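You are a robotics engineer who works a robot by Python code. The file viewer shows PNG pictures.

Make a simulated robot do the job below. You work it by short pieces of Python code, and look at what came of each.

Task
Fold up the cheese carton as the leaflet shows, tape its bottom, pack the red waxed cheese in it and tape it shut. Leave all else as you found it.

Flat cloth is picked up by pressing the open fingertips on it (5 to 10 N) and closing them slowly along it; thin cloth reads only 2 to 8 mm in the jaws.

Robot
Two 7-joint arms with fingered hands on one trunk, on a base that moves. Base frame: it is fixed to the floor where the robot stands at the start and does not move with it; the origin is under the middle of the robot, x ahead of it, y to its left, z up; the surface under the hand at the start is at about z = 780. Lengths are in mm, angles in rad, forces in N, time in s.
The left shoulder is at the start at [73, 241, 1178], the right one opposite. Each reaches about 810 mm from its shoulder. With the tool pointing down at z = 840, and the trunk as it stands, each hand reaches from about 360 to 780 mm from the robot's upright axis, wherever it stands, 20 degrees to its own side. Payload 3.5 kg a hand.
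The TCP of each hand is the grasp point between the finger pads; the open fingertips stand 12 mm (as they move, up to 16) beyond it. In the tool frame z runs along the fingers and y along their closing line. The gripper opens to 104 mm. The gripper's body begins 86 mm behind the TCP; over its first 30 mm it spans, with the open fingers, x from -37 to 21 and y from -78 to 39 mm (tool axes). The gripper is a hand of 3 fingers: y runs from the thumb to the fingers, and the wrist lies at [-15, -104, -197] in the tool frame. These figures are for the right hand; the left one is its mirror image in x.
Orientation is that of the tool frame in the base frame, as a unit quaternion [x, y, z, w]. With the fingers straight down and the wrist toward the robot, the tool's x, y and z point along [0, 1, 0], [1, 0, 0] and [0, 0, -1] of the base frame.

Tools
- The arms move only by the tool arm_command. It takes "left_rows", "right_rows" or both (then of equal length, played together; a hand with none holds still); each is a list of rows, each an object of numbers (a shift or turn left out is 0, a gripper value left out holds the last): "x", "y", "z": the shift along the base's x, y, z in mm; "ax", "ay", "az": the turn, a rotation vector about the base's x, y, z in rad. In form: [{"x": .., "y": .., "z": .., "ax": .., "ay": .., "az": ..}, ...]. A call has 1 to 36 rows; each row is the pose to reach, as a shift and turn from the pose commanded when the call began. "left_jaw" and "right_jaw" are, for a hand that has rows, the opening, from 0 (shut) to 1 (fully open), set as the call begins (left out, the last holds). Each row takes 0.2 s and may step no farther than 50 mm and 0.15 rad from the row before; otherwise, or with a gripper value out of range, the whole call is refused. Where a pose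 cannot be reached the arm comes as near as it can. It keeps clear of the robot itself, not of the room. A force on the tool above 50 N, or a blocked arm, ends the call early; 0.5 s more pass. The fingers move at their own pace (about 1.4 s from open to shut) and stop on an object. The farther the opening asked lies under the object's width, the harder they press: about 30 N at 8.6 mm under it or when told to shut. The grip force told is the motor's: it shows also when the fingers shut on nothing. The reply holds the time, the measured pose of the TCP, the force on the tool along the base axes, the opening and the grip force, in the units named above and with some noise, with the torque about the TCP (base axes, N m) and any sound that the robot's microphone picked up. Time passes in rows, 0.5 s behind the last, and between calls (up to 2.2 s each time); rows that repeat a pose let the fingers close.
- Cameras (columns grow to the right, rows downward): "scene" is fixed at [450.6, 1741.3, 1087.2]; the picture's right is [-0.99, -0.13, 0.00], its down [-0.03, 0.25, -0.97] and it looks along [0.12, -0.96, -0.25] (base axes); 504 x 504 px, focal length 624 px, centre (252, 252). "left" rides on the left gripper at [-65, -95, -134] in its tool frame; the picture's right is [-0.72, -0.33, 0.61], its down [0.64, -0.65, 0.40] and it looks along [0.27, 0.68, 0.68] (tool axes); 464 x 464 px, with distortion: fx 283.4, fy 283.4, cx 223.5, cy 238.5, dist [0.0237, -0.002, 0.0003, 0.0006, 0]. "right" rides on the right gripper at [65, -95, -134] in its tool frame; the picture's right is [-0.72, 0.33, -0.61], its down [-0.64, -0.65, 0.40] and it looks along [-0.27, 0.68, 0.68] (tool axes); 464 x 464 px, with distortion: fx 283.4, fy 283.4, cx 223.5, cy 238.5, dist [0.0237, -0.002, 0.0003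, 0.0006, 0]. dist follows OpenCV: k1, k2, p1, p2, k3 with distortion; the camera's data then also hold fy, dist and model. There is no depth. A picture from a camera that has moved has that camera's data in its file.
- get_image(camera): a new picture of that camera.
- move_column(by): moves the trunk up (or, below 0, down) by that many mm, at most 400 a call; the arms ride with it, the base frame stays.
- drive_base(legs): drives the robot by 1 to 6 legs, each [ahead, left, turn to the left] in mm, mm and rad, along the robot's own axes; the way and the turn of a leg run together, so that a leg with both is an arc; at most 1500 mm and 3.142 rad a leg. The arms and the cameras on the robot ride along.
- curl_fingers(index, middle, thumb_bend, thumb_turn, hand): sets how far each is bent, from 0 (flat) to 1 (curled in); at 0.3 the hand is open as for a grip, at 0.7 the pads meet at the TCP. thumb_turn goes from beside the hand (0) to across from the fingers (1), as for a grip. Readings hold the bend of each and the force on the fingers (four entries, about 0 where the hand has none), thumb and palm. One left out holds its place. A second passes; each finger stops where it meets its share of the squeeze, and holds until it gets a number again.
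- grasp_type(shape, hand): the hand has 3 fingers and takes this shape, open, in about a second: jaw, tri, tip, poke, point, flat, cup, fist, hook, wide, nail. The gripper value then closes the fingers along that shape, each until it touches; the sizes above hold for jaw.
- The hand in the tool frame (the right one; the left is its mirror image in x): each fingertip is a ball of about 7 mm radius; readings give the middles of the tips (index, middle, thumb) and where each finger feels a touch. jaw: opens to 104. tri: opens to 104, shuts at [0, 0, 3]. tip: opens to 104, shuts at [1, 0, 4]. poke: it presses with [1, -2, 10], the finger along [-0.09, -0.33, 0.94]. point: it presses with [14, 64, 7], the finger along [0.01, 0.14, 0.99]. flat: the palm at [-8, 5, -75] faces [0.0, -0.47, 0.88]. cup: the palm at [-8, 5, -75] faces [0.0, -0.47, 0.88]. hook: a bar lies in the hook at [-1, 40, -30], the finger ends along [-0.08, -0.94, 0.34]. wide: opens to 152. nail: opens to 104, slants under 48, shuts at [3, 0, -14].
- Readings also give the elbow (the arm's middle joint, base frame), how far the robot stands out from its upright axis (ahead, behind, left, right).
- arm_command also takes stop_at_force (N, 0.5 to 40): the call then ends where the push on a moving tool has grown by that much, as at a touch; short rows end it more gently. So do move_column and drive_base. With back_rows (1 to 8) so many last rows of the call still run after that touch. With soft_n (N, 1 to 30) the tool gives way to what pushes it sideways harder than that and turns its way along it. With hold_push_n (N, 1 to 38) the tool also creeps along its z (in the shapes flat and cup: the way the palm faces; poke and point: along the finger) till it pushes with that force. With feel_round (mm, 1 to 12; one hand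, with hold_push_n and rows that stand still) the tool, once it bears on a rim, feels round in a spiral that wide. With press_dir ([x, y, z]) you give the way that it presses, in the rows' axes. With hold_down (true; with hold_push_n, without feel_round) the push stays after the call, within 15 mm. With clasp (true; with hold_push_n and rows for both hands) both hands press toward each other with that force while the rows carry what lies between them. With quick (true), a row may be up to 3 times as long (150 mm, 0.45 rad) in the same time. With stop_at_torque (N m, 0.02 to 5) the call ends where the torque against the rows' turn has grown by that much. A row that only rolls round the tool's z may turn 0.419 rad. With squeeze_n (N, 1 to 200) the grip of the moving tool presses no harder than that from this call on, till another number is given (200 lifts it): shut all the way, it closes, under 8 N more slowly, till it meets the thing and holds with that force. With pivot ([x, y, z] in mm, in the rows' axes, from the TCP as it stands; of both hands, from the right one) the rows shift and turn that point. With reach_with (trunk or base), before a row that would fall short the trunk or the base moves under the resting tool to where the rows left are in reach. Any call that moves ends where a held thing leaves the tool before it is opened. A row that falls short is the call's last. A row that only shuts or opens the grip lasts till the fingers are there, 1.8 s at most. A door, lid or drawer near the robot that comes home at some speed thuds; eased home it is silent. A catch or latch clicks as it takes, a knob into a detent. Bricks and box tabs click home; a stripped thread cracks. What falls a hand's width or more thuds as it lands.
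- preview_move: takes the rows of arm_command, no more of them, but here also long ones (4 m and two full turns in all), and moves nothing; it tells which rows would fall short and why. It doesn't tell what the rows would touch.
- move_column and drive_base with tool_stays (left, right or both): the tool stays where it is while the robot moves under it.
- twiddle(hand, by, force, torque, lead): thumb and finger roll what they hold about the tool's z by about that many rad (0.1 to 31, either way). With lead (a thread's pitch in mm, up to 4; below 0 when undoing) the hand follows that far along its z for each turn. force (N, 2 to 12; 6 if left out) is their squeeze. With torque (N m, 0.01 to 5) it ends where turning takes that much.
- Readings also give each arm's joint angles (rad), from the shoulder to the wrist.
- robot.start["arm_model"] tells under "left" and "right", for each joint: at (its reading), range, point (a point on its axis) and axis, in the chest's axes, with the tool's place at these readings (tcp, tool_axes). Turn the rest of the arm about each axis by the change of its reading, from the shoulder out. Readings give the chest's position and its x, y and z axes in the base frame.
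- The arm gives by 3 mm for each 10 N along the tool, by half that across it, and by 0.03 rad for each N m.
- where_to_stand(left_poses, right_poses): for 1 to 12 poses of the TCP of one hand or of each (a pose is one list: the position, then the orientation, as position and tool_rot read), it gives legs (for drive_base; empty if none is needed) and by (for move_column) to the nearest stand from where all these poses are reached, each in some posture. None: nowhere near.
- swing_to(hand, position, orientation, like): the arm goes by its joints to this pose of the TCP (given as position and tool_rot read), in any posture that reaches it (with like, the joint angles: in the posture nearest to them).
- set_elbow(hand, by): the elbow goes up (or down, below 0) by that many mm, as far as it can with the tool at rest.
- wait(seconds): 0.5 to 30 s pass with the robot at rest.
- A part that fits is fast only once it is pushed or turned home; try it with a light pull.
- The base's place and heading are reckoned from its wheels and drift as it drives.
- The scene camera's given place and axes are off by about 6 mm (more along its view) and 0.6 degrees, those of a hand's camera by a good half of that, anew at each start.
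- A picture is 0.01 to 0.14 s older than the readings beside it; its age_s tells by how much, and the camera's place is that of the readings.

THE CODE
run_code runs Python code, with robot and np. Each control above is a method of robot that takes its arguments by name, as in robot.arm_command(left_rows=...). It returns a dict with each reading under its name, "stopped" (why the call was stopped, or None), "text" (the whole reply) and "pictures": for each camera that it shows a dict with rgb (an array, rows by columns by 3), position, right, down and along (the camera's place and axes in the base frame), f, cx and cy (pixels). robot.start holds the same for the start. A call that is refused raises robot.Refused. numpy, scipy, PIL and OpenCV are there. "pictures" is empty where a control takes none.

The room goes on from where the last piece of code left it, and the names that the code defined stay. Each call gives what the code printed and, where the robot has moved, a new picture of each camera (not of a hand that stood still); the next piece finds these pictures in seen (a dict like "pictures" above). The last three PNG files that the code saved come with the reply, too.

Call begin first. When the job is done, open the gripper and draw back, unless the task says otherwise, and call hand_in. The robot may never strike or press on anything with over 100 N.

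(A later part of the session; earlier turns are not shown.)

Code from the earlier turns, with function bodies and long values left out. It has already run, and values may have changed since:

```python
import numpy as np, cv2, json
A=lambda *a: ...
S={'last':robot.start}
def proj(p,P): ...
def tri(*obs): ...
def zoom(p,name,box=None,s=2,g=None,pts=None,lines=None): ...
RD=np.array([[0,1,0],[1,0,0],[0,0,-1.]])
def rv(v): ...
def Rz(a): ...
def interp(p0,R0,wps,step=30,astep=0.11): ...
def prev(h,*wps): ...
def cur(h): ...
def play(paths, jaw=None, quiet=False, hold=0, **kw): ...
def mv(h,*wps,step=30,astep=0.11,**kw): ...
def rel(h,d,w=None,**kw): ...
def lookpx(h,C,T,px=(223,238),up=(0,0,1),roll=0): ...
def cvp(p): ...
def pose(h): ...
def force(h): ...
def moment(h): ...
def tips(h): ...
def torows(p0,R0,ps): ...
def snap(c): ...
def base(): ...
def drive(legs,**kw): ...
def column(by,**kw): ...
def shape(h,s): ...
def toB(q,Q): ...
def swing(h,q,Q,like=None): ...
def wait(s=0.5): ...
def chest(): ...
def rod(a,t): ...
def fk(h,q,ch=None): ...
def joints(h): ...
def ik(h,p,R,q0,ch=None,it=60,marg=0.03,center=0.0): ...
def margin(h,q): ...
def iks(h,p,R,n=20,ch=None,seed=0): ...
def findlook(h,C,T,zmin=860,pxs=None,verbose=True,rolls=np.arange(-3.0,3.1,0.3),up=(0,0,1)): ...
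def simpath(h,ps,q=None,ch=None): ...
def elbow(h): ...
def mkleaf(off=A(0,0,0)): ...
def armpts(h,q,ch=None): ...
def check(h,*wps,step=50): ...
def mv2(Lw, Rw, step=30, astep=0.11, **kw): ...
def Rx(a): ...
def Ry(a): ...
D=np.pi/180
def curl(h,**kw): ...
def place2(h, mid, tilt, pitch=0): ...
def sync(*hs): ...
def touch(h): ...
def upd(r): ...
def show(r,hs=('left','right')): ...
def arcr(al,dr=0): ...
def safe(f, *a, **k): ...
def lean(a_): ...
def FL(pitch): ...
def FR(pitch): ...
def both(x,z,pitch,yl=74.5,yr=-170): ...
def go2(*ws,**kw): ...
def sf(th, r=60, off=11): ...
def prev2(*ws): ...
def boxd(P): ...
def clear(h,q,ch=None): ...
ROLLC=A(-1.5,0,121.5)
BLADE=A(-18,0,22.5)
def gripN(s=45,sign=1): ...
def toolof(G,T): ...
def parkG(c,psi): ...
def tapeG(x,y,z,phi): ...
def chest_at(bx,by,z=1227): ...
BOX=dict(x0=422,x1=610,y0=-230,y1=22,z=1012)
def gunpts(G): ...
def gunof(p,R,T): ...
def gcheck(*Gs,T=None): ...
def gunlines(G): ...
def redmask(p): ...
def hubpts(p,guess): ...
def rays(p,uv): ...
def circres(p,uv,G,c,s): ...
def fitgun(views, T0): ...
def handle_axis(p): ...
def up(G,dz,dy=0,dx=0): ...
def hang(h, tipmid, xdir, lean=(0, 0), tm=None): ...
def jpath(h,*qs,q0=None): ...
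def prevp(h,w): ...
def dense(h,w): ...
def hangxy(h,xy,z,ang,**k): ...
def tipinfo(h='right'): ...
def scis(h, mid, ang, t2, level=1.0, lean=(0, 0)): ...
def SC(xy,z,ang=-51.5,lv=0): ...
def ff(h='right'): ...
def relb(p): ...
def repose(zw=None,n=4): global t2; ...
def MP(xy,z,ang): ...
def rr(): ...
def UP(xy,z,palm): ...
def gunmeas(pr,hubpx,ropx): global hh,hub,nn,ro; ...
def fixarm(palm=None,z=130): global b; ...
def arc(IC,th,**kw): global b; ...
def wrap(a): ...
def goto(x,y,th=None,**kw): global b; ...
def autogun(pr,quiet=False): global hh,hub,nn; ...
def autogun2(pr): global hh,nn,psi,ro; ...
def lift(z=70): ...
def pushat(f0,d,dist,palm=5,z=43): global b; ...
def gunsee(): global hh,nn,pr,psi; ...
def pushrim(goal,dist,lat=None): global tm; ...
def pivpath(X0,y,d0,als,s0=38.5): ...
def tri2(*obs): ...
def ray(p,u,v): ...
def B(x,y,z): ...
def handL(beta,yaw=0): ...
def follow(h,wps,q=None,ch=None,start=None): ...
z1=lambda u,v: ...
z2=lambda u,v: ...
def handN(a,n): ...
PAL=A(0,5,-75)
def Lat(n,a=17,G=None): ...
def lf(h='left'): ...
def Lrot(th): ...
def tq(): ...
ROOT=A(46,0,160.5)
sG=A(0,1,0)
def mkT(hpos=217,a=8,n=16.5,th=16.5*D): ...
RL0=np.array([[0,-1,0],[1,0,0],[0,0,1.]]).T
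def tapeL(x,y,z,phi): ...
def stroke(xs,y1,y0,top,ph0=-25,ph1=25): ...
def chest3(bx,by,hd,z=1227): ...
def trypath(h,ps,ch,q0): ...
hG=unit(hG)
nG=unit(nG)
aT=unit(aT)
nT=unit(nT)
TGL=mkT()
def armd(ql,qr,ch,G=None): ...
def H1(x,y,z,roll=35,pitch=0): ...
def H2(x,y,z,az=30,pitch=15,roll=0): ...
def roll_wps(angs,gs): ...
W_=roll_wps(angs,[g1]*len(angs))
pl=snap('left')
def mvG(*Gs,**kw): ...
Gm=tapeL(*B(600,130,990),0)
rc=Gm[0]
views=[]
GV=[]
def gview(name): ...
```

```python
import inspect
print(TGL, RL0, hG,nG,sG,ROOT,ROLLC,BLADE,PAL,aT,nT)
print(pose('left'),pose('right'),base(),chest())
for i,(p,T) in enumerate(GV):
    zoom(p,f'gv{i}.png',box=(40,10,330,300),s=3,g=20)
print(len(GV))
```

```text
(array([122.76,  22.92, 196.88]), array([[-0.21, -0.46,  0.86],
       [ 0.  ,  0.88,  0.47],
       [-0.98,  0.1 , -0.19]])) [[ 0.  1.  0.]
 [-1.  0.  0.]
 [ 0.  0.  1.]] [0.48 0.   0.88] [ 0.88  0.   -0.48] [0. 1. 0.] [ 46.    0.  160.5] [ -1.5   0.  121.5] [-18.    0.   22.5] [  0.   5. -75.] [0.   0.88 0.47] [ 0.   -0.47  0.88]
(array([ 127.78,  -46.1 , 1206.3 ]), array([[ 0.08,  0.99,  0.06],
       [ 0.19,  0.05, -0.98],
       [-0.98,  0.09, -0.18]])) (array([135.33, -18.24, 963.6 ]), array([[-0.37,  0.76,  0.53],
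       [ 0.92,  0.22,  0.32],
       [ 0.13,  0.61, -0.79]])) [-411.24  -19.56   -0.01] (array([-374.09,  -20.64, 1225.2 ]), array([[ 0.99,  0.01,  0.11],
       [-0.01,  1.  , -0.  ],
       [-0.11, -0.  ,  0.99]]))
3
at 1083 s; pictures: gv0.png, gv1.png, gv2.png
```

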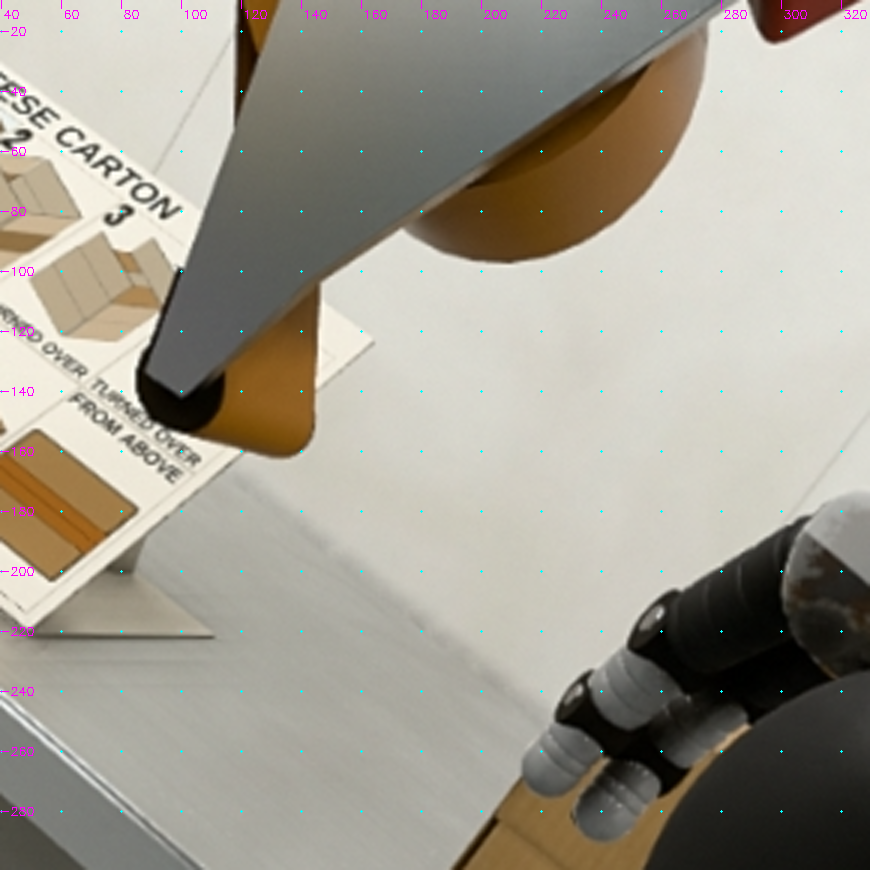

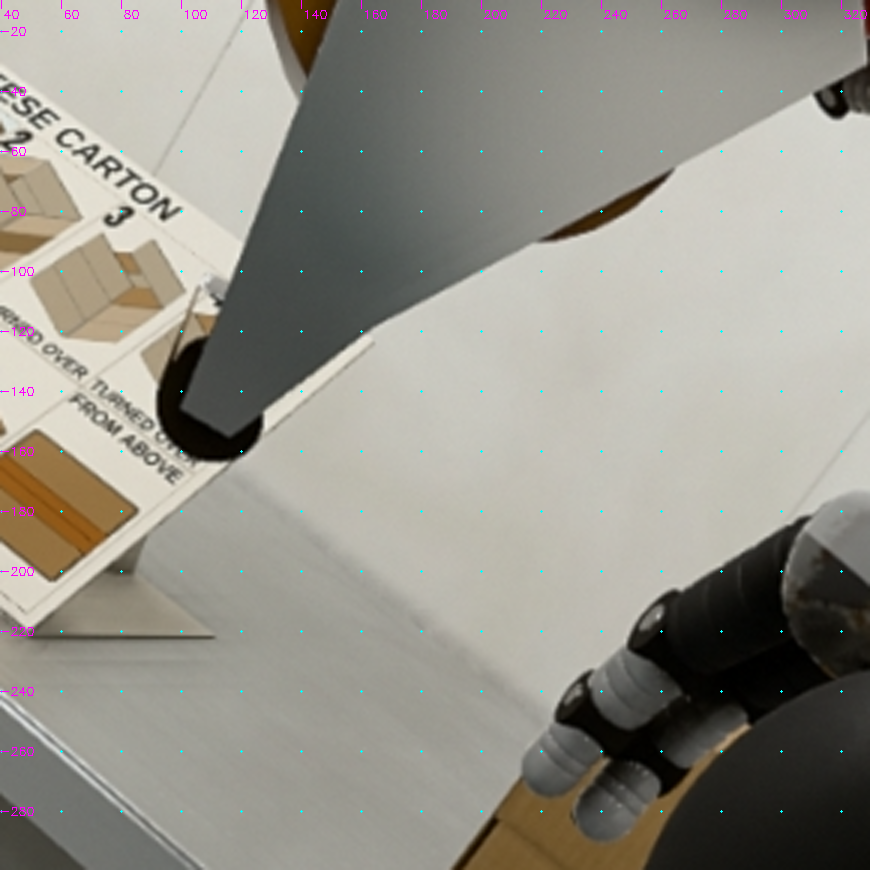

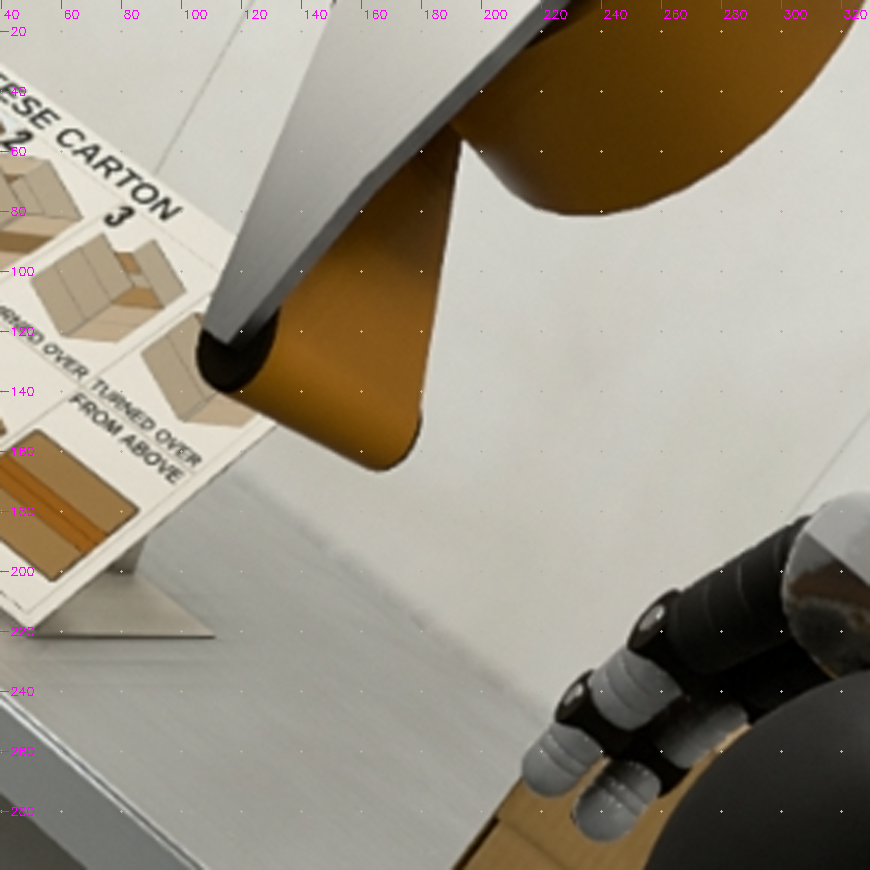

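```python
from scipy.optimize import least_squares
obs=[(0,'n',[(85.3,135),(88,146),(95,152),(102,153.3),(110,150),(114.3,140)]),
(0,'f',[(134,162),(140,160),(144.3,151)]),
(0,'R',[(207,97),(230,93),(260,67),(274,32)]),
(1,'n',[(92,143),(96,155),(104,162),(113,163.5),(122,160),(127.3,150)]),
(2,'n',[(105,127),(109,137),(115,140.3),(126,134),(132,120)]),
(2,'f',[(166,166.5),(175,162),(180,148)]),
(2,'R',[(235,81.5),(270,74),(300,52),(327,12)])]
tt=np.linspace(0,2*np.pi,361)
def circ(c,r,s): return A(c)+np.stack([r*np.cos(tt),np.full_like(tt,s),r*np.sin(tt)],1)
CC={'n':circ([0,0,0],12,-25),'f':circ([0,0,0],12,25),'R':circ(ROLLC,54,25)}
TG0=TGL
def mkx(x):
    # perturb gun in gun frame about grip point
    c=ROOT+hG*54
    Rd=rv(A(x[3:6])); 
    # new gun pose relative to old: p' = c + Rd(p-c) + t
    t=c-Rd@c+A(x[:3])
    # tool in new gun frame
    return Rd.T@(TG0[0]-t),Rd.T@TG0[1]
def res(x):
    T=mkx(x); r=[]
    for i,k,P in obs:
        p,Tp=GV[i]; G=gunof(*Tp,T); q=proj(p,G[0]+CC[k]@G[1].T)+A(x[6],x[7])
        for u in P:
            a=q[:-1];bb=q[1:];d=bb-a;t=np.clip(((A(u)-a)*d).sum(1)/(d*d).sum(1),0,1)
            r.append(np.nanmin(np.linalg.norm(a+d*t[:,None]-A(u),axis=1)))
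    r+=list(A(x[:3])/15)+list(A(x[3:6])/0.1)+[(x[6]+2.5)/2,x[7]/2]
    return np.array(r)
best=None
for x0 in ([-8,0,12,0,0,0,-2.5,0],[0,0,10,0,0.05,0,-2.5,0],[0,0,15,0,0,0,-2.5,0]):
    s=least_squares(res,x0,x_scale=[5,5,5,.03,.03,.03,1,1])
    print(s.cost,s.x[:3],s.x[3:6]/D,s.x[6:])
    if best is None or s.cost<best.cost: best=s
print(res(best.x))
TG1=mkx(best.x); print(TG1)
T=pose('left'); print(gunof(*T,TG0),gunof(*T,TG1))
for i,(p,T) in enumerate(GV):
    zoom(p,f'gv{i}.png',box=(40,0,400,300),s=2.5,lines=gunlines(gunof(*T,TG1)))
```

```text
21.355791367644777 [-9.44 -4.6  -1.56] [2.9  2.54 3.6 ] [ 0.53 -2.29]
21.355791367546562 [-9.44 -4.6  -1.56] [2.9  2.54 3.6 ] [ 0.53 -2.29]
21.35579136807077 [-9.44 -4.6  -1.56] [2.9  2.54 3.6 ] [ 0.53 -2.29]
[ 1.19  1.81  1.9   0.94  0.85  1.42  0.66  0.67  1.06  0.21  1.18  0.85  0.88  0.52  0.09  0.49  0.12  0.29  0.42  2.12  0.53  0.6   0.35  0.15  0.09  0.66
  1.31  0.45  1.23  0.1   3.3  -0.63 -0.31 -0.1   0.51  0.44  0.63  1.51 -1.15]
(array([134.18,  23.23, 199.88]), array([[-0.17, -0.41,  0.9 ],
       [-0.04,  0.91,  0.41],
       [-0.98,  0.03, -0.17]]))
(array([ 157.19,   73.65, 1008.43]), array([[-0.42,  0.91,  0.01],
       [-0.91, -0.42,  0.01],
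       [ 0.01, -0.  ,  1.  ]])) (array([ 166.07,   90.24, 1010.23]), array([[-0.36,  0.93, -0.06],
       [-0.93, -0.36, -0.01],
       [-0.03,  0.05,  1.  ]]))
at 1083 s; pictures: gv0.png, gv1.png, gv2.png
```

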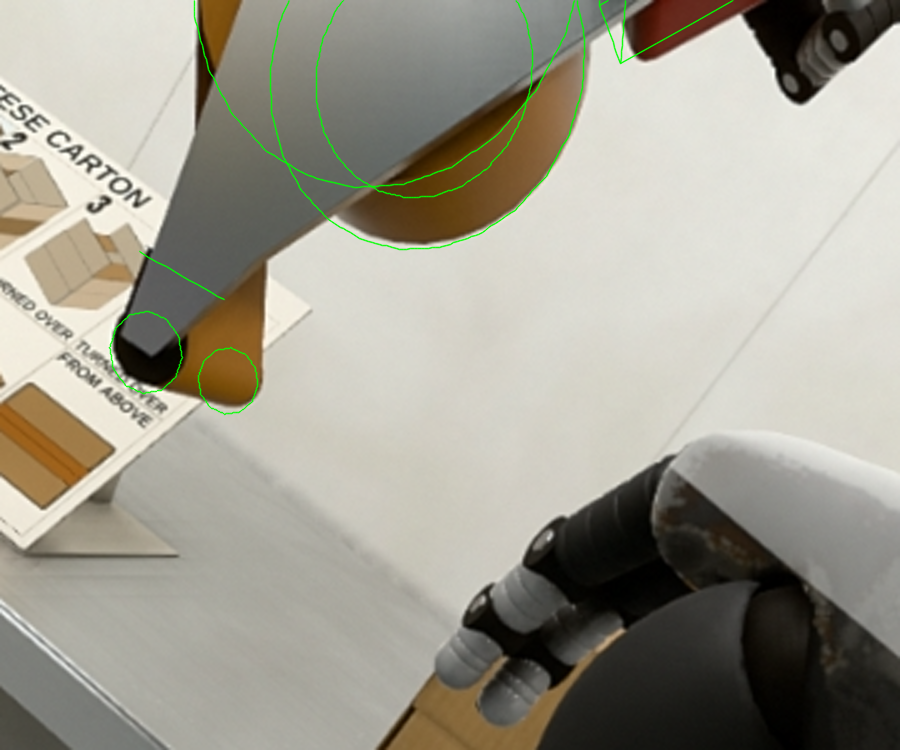

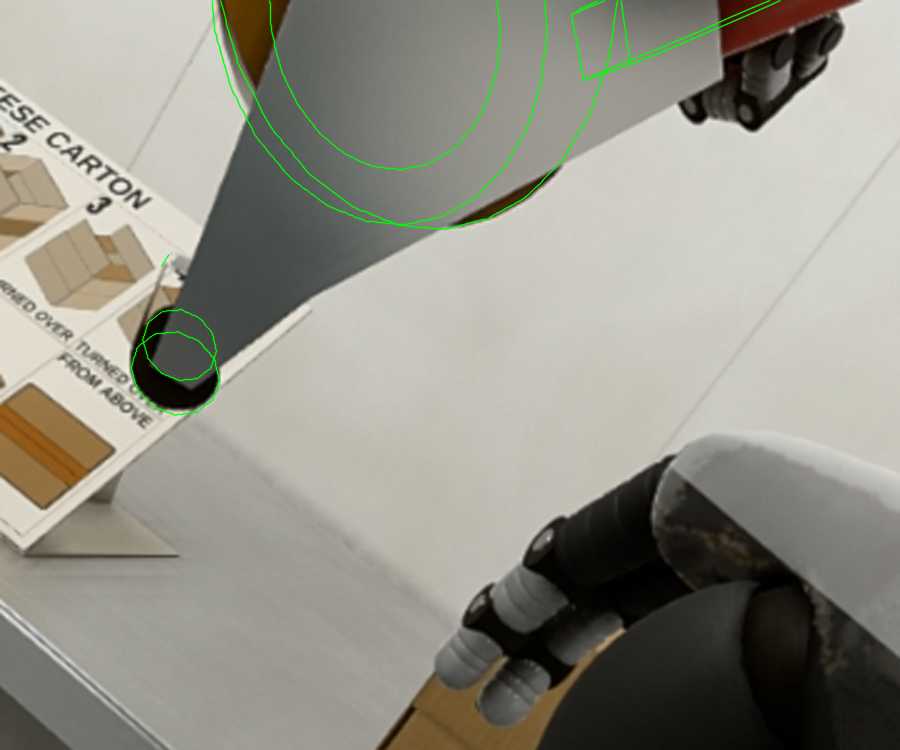

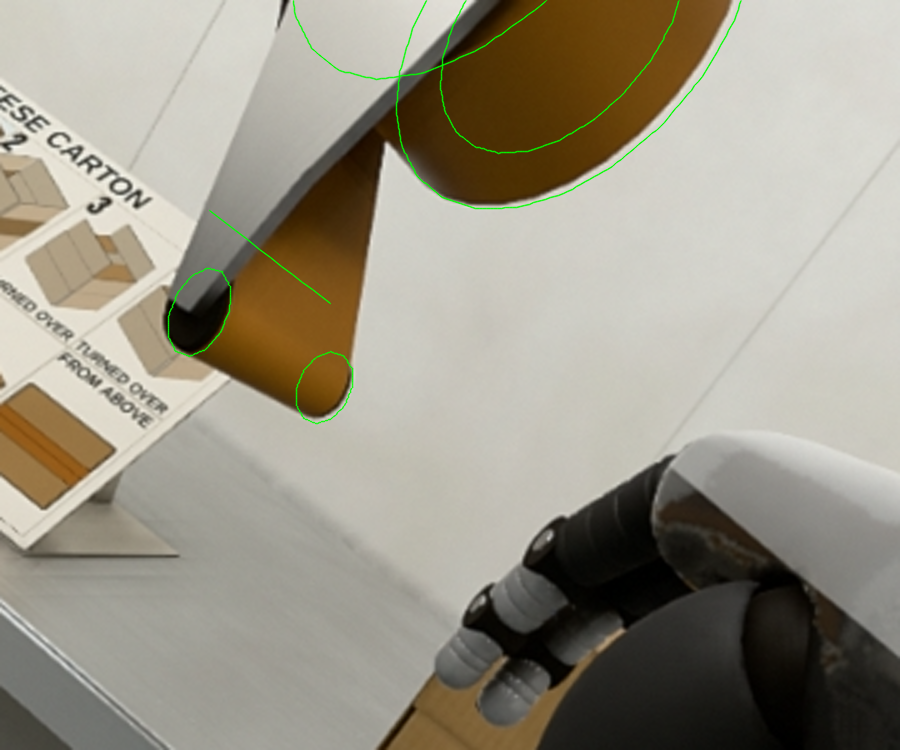

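```python
TGL=TG1
print(joints('left'),joints('right'))
print(robot.start['arm_model']['left'])
print(S['last']['text'])
```

```text
[ 1.11  0.56 -0.87  1.95  0.75 -0.64  1.8 ] [ 0.47  0.19 -0.69  1.91 -0.11 -0.83  0.62]
{'at': [-0.60511, 0.56235, 1.36956, 2.06333, 1.3919, -1.54374, -0.49864], 'range': [[-1.15192, 2.96706], [-0.40143, 2.56563], [-2.56563, 2.56563], [0.03491, 2.51327], [-2.86234, 2.86234], [-2.00713, 2.00713], [-3.00197, 3.00197]], 'point': [[20.0, 173.5, 0.0], [20.0, 240.5, 0.0], [-23.5, 288.8, -62.9], [-111.9, 425.2, -200.8], [-61.3, 492.5, -160.0], [58.8, 583.0, -45.0], [98.0, 583.0, -83.5]], 'axis': [[0.0, -1.0, 0.0], [0.8224, 0.0, -0.5689], [0.4813, -0.5332, 0.6957], [0.7452, -0.1691, -0.6451], [-0.6344, -0.4782, -0.6074], [0.3351, -0.8782, 0.3414], [-0.7135, 0.0001, 0.7007]], 'slides': [False, False, False, False, False, False, False], 'tcp': [191.3, 567.9, -224.6], 'tool_axes': [[0.0, 1.0, -0.0001], [0.989, 0.0, 0.1482], [0.1482, -0.0001, -0.989]]}
clock: 1083.1
left_position: [135.8, 3.5, 1206.3]
left_tool_rot: [0.443, 0.628, -0.319, 0.555]
left_force: [-0.4, -0.6, -4.4]
left_moment: [-0.52, -0.07, 0.01]
left_gripper_width: 1.6
left_gripper_force: 30.3
left_shape: hook
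left_bend: [0.94, 0.97, 0.75, 0.11]
left_finger forces: [17.5, 18.6, 0.0, 0.1, 26.9, 7.1]
left_fingertips: [[-6.1, -9.3, -48.0], [11.2, -4.5, -53.5], [-49.9, 49.2, -42.2]]
left_touch: [[-8.2, -7.6, -51.0], [9.3, -4.9, -56.2], [-22.3, -6.5, -68.4]]
left_joint angles: [1.114, 0.564, -0.869, 1.951, 0.754, -0.635, 1.798]
left_elbow: [-240.7, 292.5, 1097.7]
right_position: [132.7, 32.2, 963.6]
right_tool_rot: [0.395, 0.859, 0.319, 0.073]
right_force: [0.1, 0.8, 0.0]
right_moment: [0.02, 0.01, 0.01]
right_gripper_width: 31.7
right_gripper_force: 0.1
right_shape: jaw
right_bend: [0.58, 0.58, 0.57, 1.0]
right_finger forces: [0.0, 0.0, 0.0, 0.0, 0.0, 0.1]
right_fingertips: [[6.5, 21.6, 3.4], [-10.3, 21.7, 4.3], [0.2, -24.3, 2.4]]
right_joint angles: [0.469, 0.192, -0.688, 1.906, -0.113, -0.829, 0.618]
right_elbow: [-105.0, -364.6, 950.5]
left joints allow a turn about the tool's z of: [6.283, -2.443]
trunk travel left (down, up): [-320.0, 434.0]
robot x, y, heading: [-376.0, -167.7, 0.363]
stands out: [598.0, 240.0, 457.0, 345.0]
chest position: [-341.0, -155.2, 1225.2]
chest axes: [[0.9278, 0.3558, -0.1121], [-0.3581, 0.9337, -0.0001], [0.1046, 0.0403, 0.9937]]
stops so far: 1
at 1083 s; pictures: none, as the robot has not moved
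```

```python
def stroke(xs,y1,y0,top,ph0=-25,ph1=28,dn=70):
    return [tapeL(xs,y1+12,top-55,ph0*D),tapeL(xs,y1+12,top,ph0*D),tapeL(xs,y1,top+12,ph0*D),tapeL(xs,(y0+y1)/2,top+12,-15*D),tapeL(xs,y0,top+12,5*D),tapeL(xs,y0-12,top,20*D),tapeL(xs,y0-12,top-dn,ph1*D),tapeL(xs,y0-12,top-dn,6*D)]
top_=973.5
Gs=stroke(515,22,-230,top_)
h1=H1(515,-205,top_+10,40,15); h2=H2(440,-190,top_+12,30,0)
qr0=A(0.47,0.19,-0.69,1.91,-0.12,-0.83,0.62)
for bx,by,hd,z in [(-80,-370,15,1227),(-60,-420,20,1227),(-60,-420,10,1227),(-40,-380,10,1227),(-40,-450,20,1227),(-80,-330,5,1227),(-60,-420,20,1280),(-60,-420,20,1180)]:
    ch=chest3(bx,by,hd*D,z)
    o=trypath('left',[toolof(G,TGL) for G in Gs],ch,joints('left'))
    r1=ik('right',*h1,qr0,ch,center=0.3); r2=ik('right',*h2,qr0,ch,center=0.3)
    print((bx,by,hd,z),'err',[int(x[1]+100*x[2]) for x in o],'marg',[round(margin('left',x[0]),1) for x in o],'R',int(r1[1]+100*r1[2]),int(r2[1]+100*r2[2]),round(margin('right',r1[0]),2),round(margin('right',r2[0]),2))
    print('    d1',[armd(x[0],r1[0],ch,G) for x,G in zip(o[:4],Gs[:4])],'d2',[armd(x[0],r2[0],ch,G) for x,G in zip(o[3:],Gs[3:])],'leaf',min(clear('left',x[0],ch)[0] for x in o))
```

```text
(-80, -370, 15, 1227) err [0, 0, 0, 0, 0, 0, 0, 0] marg [0.4, 0.3, 0.4, 1.0, 0.4, 0.3, 0.2, 0.4] R 0 0 0.5 0.29
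    d1 [(237, 240), (247, 244), (239, 233), (101, 93)] d2 [(122, 126), (75, 71), (67, 72), (24, 70), (15, 69)] leaf 199
(-60, -420, 20, 1227) err [0, 0, 0, 0, 0, 0, 0, 0] marg [0.2, 0.2, 0.2, 1.0, 0.5, 0.4, 0.3, 0.5] R 0 0 0.47 0.28
    d1 [(237, 240), (247, 244), (239, 233), (101, 93)] d2 [(122, 126), (77, 71), (68, 72), (24, 70), (16, 69)] leaf 199
(-60, -420, 10, 1227) err [0, 0, 0, 0, 0, 0, 0, 0] marg [0.3, 0.2, 0.3, 0.8, 0.7, 0.5, 0.5, 0.6] R 0 0 0.36 0.18
    d1 [(237, 240), (247, 244), (239, 233), (101, 93)] d2 [(122, 126), (69, 71), (56, 72), (13, 70), (12, 69)] leaf 199
(-40, -380, 10, 1227) err [0, 0, 0, 0, 0, 0, 0, 0] marg [0.5, 0.4, 0.4, 0.7, 0.6, 0.4, 0.4, 0.5] R 0 0 0.44 0.25
    d1 [(237, 240), (247, 244), (239, 233), (101, 93)] d2 [(122, 126), (62, 71), (47, 72), (5, 70), (9, 69)] leaf 199
(-40, -450, 20, 1227) err [0, 0, 0, 0, 0, 0, 0, 0] marg [0.2, 0.1, 0.1, 0.9, 0.6, 0.5, 0.4, 0.6] R 0 0 0.42 0.23
    d1 [(237, 240), (247, 244), (239, 233), (101, 93)] d2 [(122, 126), (76, 71), (65, 72), (20, 70), (16, 69)] leaf 199
(-80, -330, 5, 1227) err [0, 0, 0, 0, 0, 0, 0, 0] marg [0.7, 0.6, 0.7, 0.7, 0.5, 0.4, 0.3, 0.5] R 0 0 0.46 0.26
    d1 [(237, 240), (247, 244), (239, 233), (101, 93)] d2 [(122, 126), (64, 71), (53, 72), (13, 70), (10, 69)] leaf 199
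(-60, -420, 20, 1280) err [0, 0, 0, 0, 0, 0, 0, 0] marg [0.1, 0.1, 0.2, 0.9, 0.5, 0.3, 0.2, 0.4] R 0 0 0.45 0.2
    d1 [(237, 240), (247, 244), (239, 233), (101, 93)] d2 [(122, 126), (81, 71), (79, 72), (38, 70), (16, 69)] leaf 199
(-60, -420, 20, 1180) err [0, 0, 0, 0, 0, 0, 0, 0] marg [0.7, 0.8, 0.7, 0.7, 0.4, 0.3, 0.3, 0.5] R 0 0 0.47 0.27
    d1 [(237, 240), (237, 244), (231, 233), (101, 93)] d2 [(122, 126), (63, 71), (55, 72), (12, 70), (11, 69)] leaf 199
at 1083 s; pictures: none, as the robot has not moved
```

```python
Gn=tapeL(150,130,1110,-10*D)
check('left',toolof(Gn,TGL))
pr=(A(20,-190,1060),Ry(-35*D)@RD)
check('right',(A(70,-120,964),pose('right')[1]),pr)
mv('right',(A(70,-120,964),pose('right')[1]),pr)
mvG(Gn); lf()
```

```text
left maxerr 0.0 0.0 margin 0.52 clear leaf/table [471 999 331] q [ 1.15  0.38 -0.48  1.98  0.53 -1.12  2.01] elbow [ -93.19  316.61 1100.34]
    every row is in reach
right maxerr 44.8 0.037 margin 0.03 clear leaf/table [450 999 302] q [ 0.53  0.48 -0.69  2.48 -0.24 -1.6   0.79] elbow [-223.67 -386.5   980.67]
    right hand would fall short: row 2 (row 2: joint 4 at its end (1 is at the shoulder); short by 55.0 mm and 0.175 rad; the last pose is in reach with the trunk moved by 100.0 mm; with reach_with the robot looks for a place from which the rows are in reach)
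  note right: off by [ 21.95  30.65 -44.5 ] mm, 0.174 rad
right p [  41.95 -159.35 1015.5 ] F [ 0.36 -0.46 -0.6 ] M [-0.04  0.01  0.  ] w 31.7 gf 0.0 ff [0.1, 0.1, 0.0, 0.0, 0.1, 0.0]  
   right hand out of reach, approached as far as the arm can : row 8 (row 8: joint 4 at its end (1 is at the shoulder); short by 6.0 mm and 0.017 rad)
   stops so far : 1
left p [ 173.35   32.73 1329.1 ] F [-0.09  0.04 -3.7 ] M [-0.45 -0.1   0.  ] w 1.6 gf 29.9 ff [17.2, 20.5, 0.0, 0.0, 27.4, 8.9] touch [array([ 145.39,   76.17, 1337.49]), array([ 146.89,   82.31, 1321.08]), array([ 139.79,   93.93, 1352.34])]
   stops so far : 1
left ff [17.2, 20.5, 0.0, 0.0, 27.4, 8.9] F [-0.1  0.  -3.7] M [-0.45 -0.1   0.  ] tips(x,a,n) [[-6.1, 0.1, 30.6], [9.9, 1.5, 24.4], [-49.9, 54.4, 8.1]] touch [[-7.8, -0.4, 27.3], [8.5, 1.2, 20.9], [-22.6, -7.7, 10.1]] w 1.6
at 1088 s; pictures: scene, right, left
```

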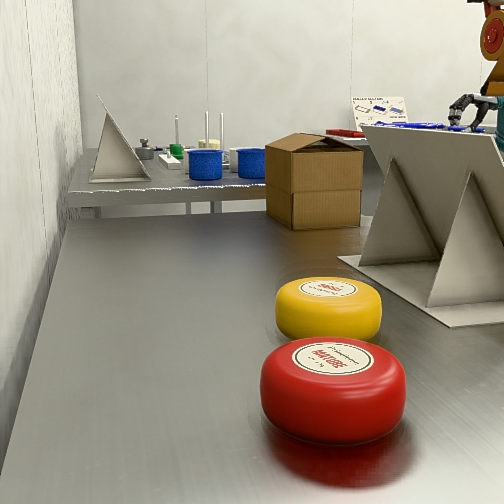

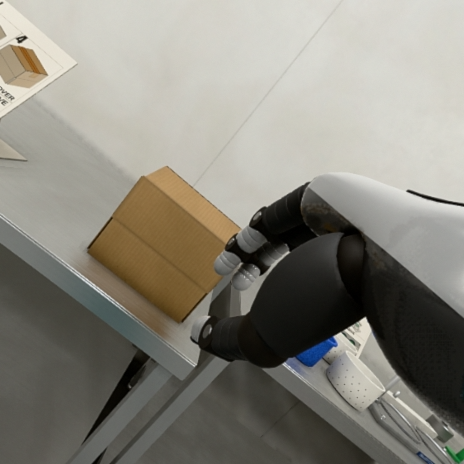

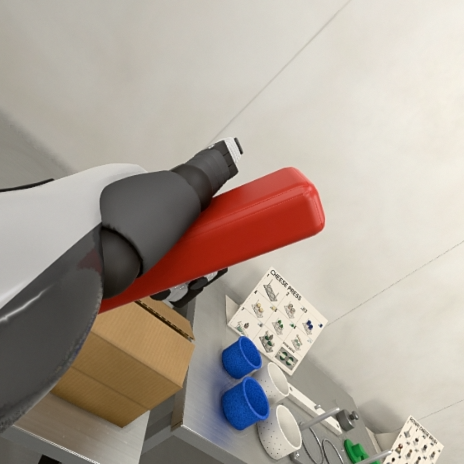

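```python
goto(-400,-400,15*D)
goto(-170,-400,15*D)
print(pose('right'),gunof(*pose('left'),TGL)[0])
```

```text
left p [ 151.06 -183.99 1329.1 ] F [-0.24  0.2  -4.2 ] M [-0.38 -0.21 -0.03] w 1.6 gf 30.5 ff [17.2, 20.7, 0.1, 0.1, 27.6, 8.9] touch [array([ 112.42, -149.69, 1338.23]), array([ 111.51, -142.48, 1321.26]), array([ 103.55, -133.6 , 1352.3 ])]
right p [  75.9  -404.13 1015.8 ] F [0.5  0.45 0.3 ] M [0.01 0.02 0.04] w 31.7 gf 0.1 ff [0.0, 0.1, 0.0, 0.0, 0.1, 0.1]  
   stops so far : 1
base [-398.81 -391.31    0.27]
left p [ 378.12 -191.32 1328.9 ] F [-0.24  0.2  -3.8 ] M [-0.44 -0.27 -0.01] w 1.6 gf 30.2 ff [17.3, 20.7, 0.1, 0.0, 27.6, 8.9] touch [array([ 339.77, -156.81, 1337.21]), array([ 339.63, -151.29, 1319.82]), array([ 329.64, -140.43, 1351.89])]
right p [ 303.1  -410.01 1014.1 ] F [-0.03  0.76  0.2 ] M [-0.02 -0.03 -0.01] w 31.7 gf 0.1 ff [0.0, 0.0, 0.1, 0.0, 0.0, 0.1]  
   stops so far : 1
base [-170.86 -401.88    0.27]
(array([ 303.1 , -410.01, 1014.1 ]), array([[-0.42,  0.75,  0.51],
       [ 0.91,  0.31,  0.29],
       [ 0.06,  0.58, -0.81]])) [ 330.4  -103.76 1108.55]
at 1093 s; pictures: scene, right, left
```

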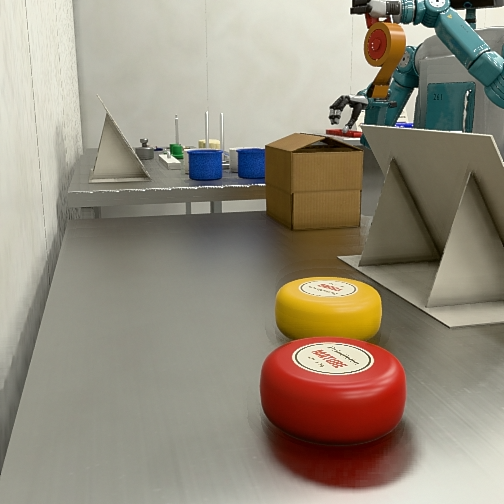

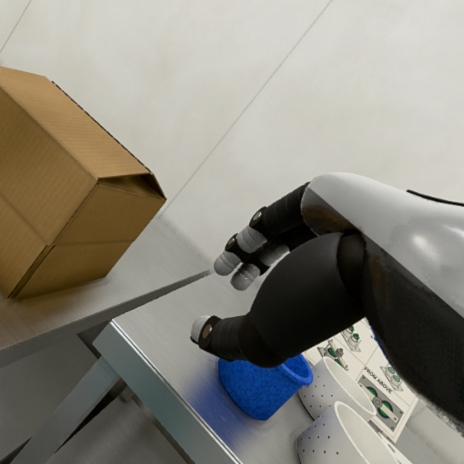

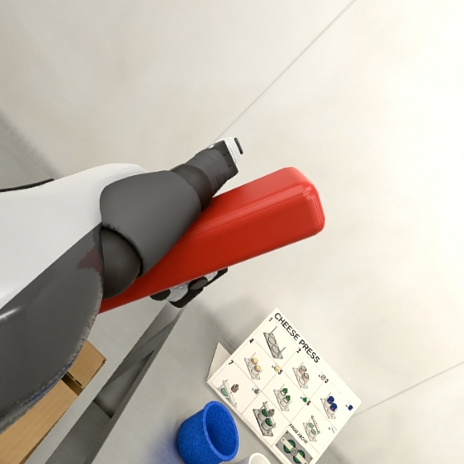

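```python
goto(-72,-385)
p1=snap('right')
def boxlines(cx,cy,th,z0,z1,Lx=183,Ly=250):
    R=Rz(th); c=[A(cx,cy,0)+R@A(a*Lx/2,b*Ly/2,0) for a,b in((-1,-1),(1,-1),(1,1),(-1,1))]
    L=[]
    for i in range(4):
        for z in z0,z1: L.append((c[i]+A(0,0,z),c[(i+1)%4]+A(0,0,z)))
        L.append((c[i]+A(0,0,z0),c[i]+A(0,0,z1)))
    return L
zoom(p1,'a.png',s=2,g=20,lines=boxlines(515,-104,0,780,972))
o=findlook('right',A(280,-260,1180),A(515,-104,930),zmin=1040)
```

```text
left p [ 474.36 -177.14 1328.7 ] F [ 0.75 -0.83 -4.4 ] M [-0.4  -0.19  0.  ] w 1.6 gf 30.3 ff [17.3, 20.6, 0.0, 0.0, 27.6, 9.1] touch [array([ 435.9 , -142.53, 1336.86]), array([ 434.57, -135.86, 1319.97]), array([ 425.61, -126.37, 1351.69])]
right p [ 399.15 -395.21 1015.1 ] F [-1.14  0.66 -0.3 ] M [-0.02  0.04 -0.05] w 31.7 gf 0.1 ff [0.0, 0.1, 0.1, 0.0, 0.0, 0.0]  
   stops so far : 1
base [ -77.71 -384.88    0.27]
1.43 [ 426.35 -257.8  1081.09] [ 0.27  0.16 -0.95] (90, 230) -0.6 [ 0.87 -0.02 -0.66  2.04  0.   -1.78  0.55]
1.71 [ 435.87 -244.52 1098.33] [ 0.37  0.04 -0.93] (90, 230) -0.9 [ 1.    0.02 -0.73  1.96  0.12 -1.74  0.37]
2.13 [ 440.26 -226.79 1113.52] [ 0.48 -0.04 -0.88] (90, 230) -1.2 [ 1.12  0.03 -0.81  1.89  0.22 -1.69  0.18]
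at 1095 s; pictures: scene, right, left, a.png
```

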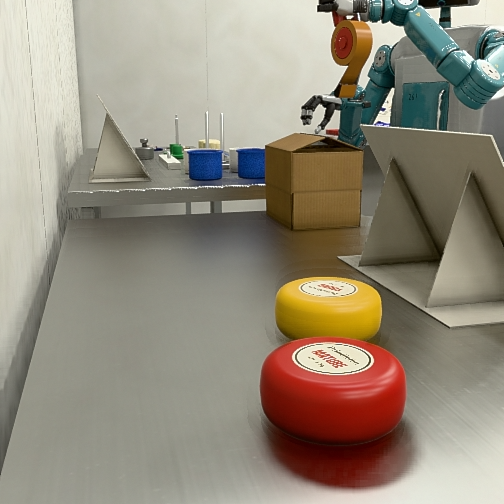

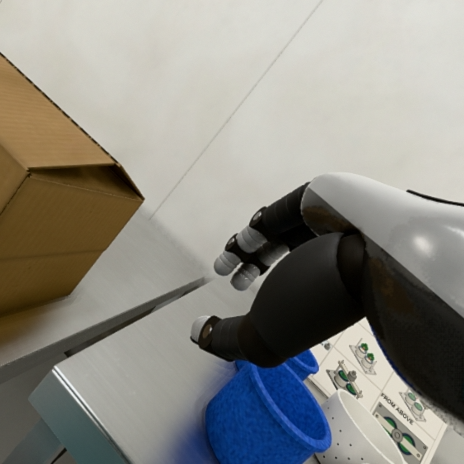

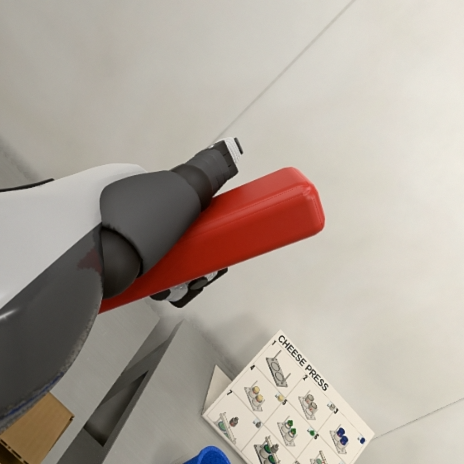

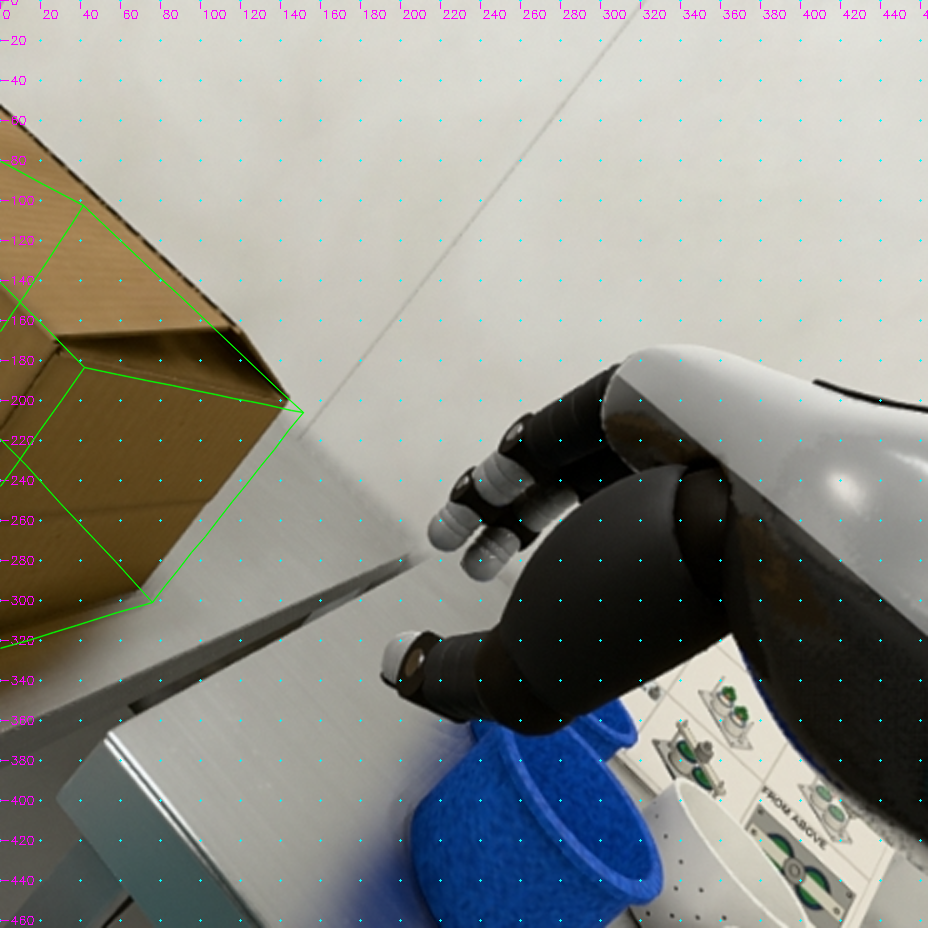

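```python
Gn=tapeL(440,90,1110,-20*D)
check('left',toolof(Gn,TGL))
mvG(Gn,quiet=True)
o=findlook('right',A(270,-330,1130),A(515,-95,920),zmin=1030,pxs=[(150,130),(120,170)])
check('right',o); mv('right',o); p2=snap('right')
zoom(p2,'a.png',box=(0,0,300,320),s=3,g=20,lines=boxlines(515,-90,0,780,972))
```

```text
left maxerr 0.0 0.0 margin 0.58 clear leaf/table [319 486 252] q [ 1.19  0.73 -0.28  1.37  1.75 -0.91  1.12] elbow [  74.54  108.91 1138.13]
    every row is in reach
1.93 [ 431.76 -293.31 1069.23] [ 0.52 -0.05 -0.85] (120, 170) -1.2 [ 0.96  0.26 -0.81  2.14  0.25 -1.65  0.15]
2.07 [ 427.9  -314.87 1052.26] [ 0.43 -0.19 -0.88] (150, 130) -1.2 [ 0.98  0.24 -0.81  2.11  0.26 -1.81  0.16]
2.38 [ 433.6  -276.81 1089.84] [ 0.67 -0.1  -0.73] (120, 170) -1.5 [ 1.06  0.25 -0.91  2.12  0.25 -1.64 -0.03]
right maxerr 0.0 0.0 margin 0.06 clear leaf/table [532 216  94] q [ 1.02  0.32 -0.88  2.14  0.29 -1.63  0.24] elbow [ 298.77 -606.66 1056.23]
    every row is in reach
right p [ 431.17 -293.07 1070.5 ] F [-0.53  1.39  0.3 ] M [0.04 0.03 0.  ] w 31.7 gf 0.0 ff [0.0, 0.1, 0.0, 0.0, 0.0, 0.0]  
   stops so far : 1
at 1099 s; pictures: scene, right, left, a.png
```

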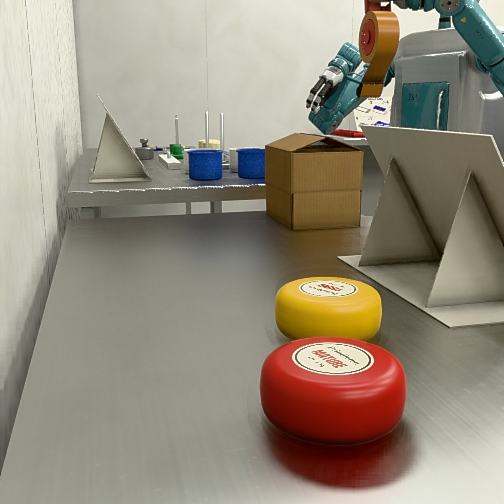

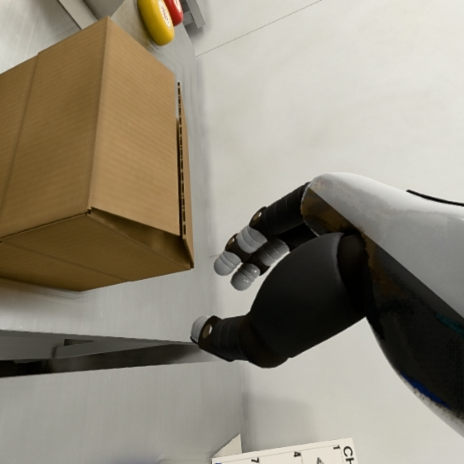

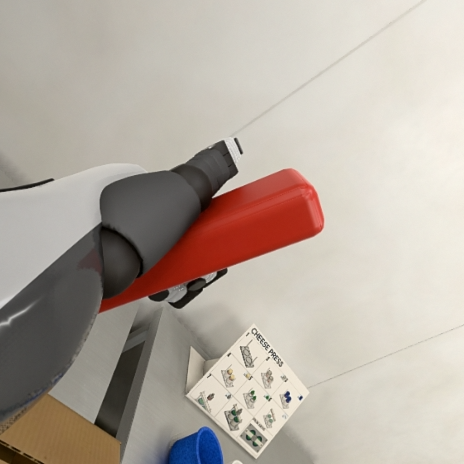

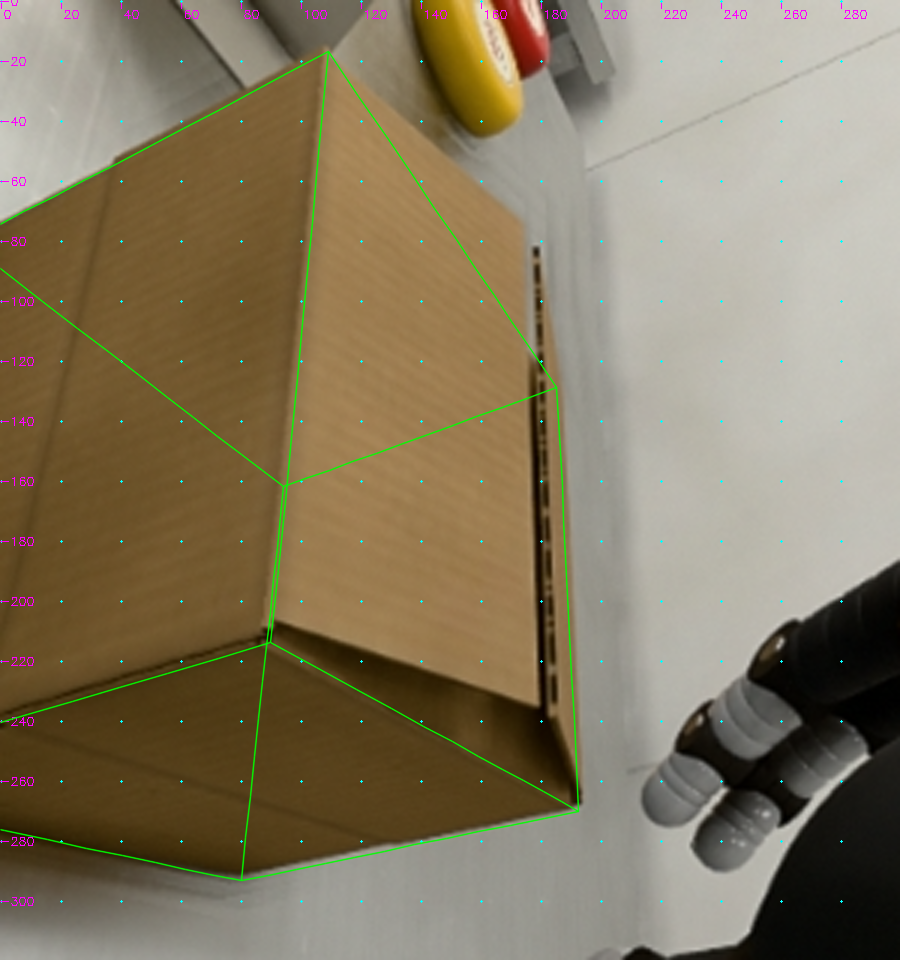

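```python
def fitbox(obs,x0,Lx=183,Ly=250,free=False):
    def r(x):
        R=Rz(x[2]); o=[]
        for p,(a,b_,z),u in obs:
            o+=list(proj(p,A(x[0],x[1],z)+R@A(a*Lx/2,b_*Ly/2,0))[0]-A(u)+(x[3:5] if free else 0))
        return np.array(o+([x[3]/2,x[4]/2] if free else []))
    s=least_squares(r,list(x0)+([0,0] if free else [])); print('fit',s.x[:2],round(s.x[2]/D,2),s.x[3:],'res',np.round(s.fun,1)); return s.x
ob=[(p1,(-1,-1,971),(28,172)),(p1,(1,-1,971),(145,201)),(p1,(1,-1,780),(68,296)),(p2,(-1,-1,971),(89,212)),(p2,(1,-1,971),(193,268)),(p2,(1,-1,780),(80,291)),(p2,(-1,1,971),(108,16))]
fitbox(ob,[515,-90,0]);fitbox(ob,[515,-90,0],free=True)
print('ridge',tri((p1,114,163.5),(p2,181,237)))
BOX.update(x0=423,x1=607,y0=-215,y1=36,z=1012)
h1=H1(515,-192,1045,40,15)
check('right',h1,H1(515,-192,985,40,15))
print(h1[1])
```

```text
fit [514.65 -88.65] -0.11 [] res [ 0.6 -0.2 -1.8 -1.5  1.1 -2.2 -0.7 -0.  -1.4  1.1 -0.3  1.3  0.2  0.2]
fit [513.35 -87.37] 0.08 [1.2  1.36] res [ 0.   0.1 -1.6 -0.9  1.2 -1.4 -0.2 -0.2 -0.6  1.2  0.5  1.5  0.3 -0.6  0.6  0.7]
ridge (array([ 514.47, -207.49, 1003.29]), [1.1, 1.1])
right maxerr 0.0 0.0 margin 0.4 clear leaf/table [464 209  -6] q [ 0.83  0.09 -0.83  1.59 -0.08 -1.16  1.55] elbow [ 253.11 -548.61 1007.4 ]
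    every row is in reach
[[ 0.    0.97  0.26]
 [ 0.77 -0.17  0.62]
 [ 0.64  0.2  -0.74]]
at 1099 s; pictures: scene
```

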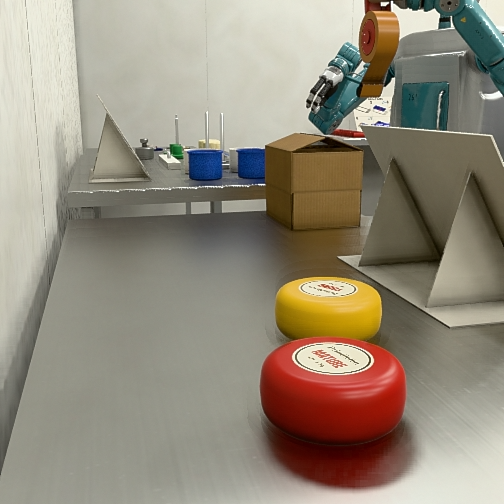

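```python
XS,Y1,Y0,TOP=514,37,-213,973.5
mv('right',H1(XS,-190,1045,40,15),jaw=0.28,hold=3)
print(tips('right'))
mv('right',H1(XS,-190,1005,40,15),step=10,stop_at_force=10)
print(tips('right')); ff()
p=snap('right'); zoom(p,'a.png',s=2)
```

```text
right p [ 513.92 -190.75 1045.2 ] F [ 0.23 -0.24 -0.14] M [ 0.01 -0.06  0.01] w 30.3 gf 0.0 ff [0.0, 0.0, 0.1, 0.1, 0.0, 0.1]  
   stops so far : 1
[[ 535.66 -187.32 1051.19]
 [ 535.98 -199.62 1039.71]
 [ 493.09 -185.56 1039.08]]
right p [ 512.88 -189.27 1005.3 ] F [-0.46 -0.36  2.  ] M [-0.03 -0.01  0.04] w 28.3 gf 0.1 ff [0.0, 1.3, 0.1, 0.0, 1.6, 0.1] touch [None, array([ 535.11, -196.53,  990.45]), array([ 493.12, -181.18,  988.55])]
   stops so far : 1
[[ 534.62 -185.84 1011.3 ]
 [ 534.94 -198.16  999.85]
 [ 491.4  -183.31  999.02]]
ff [0.0, 1.3, 0.1, 0.0, 1.6, 0.1] F [-0.5 -0.4  2. ] tipsW [[534.6, -185.8, 1011.3], [534.9, -198.2, 999.8]] {'right_touch': [None, [-15.1, 19.7, 12.3], [-4.6, -23.8, 12.2]]}
at 1104 s; pictures: scene, right, a.png
```

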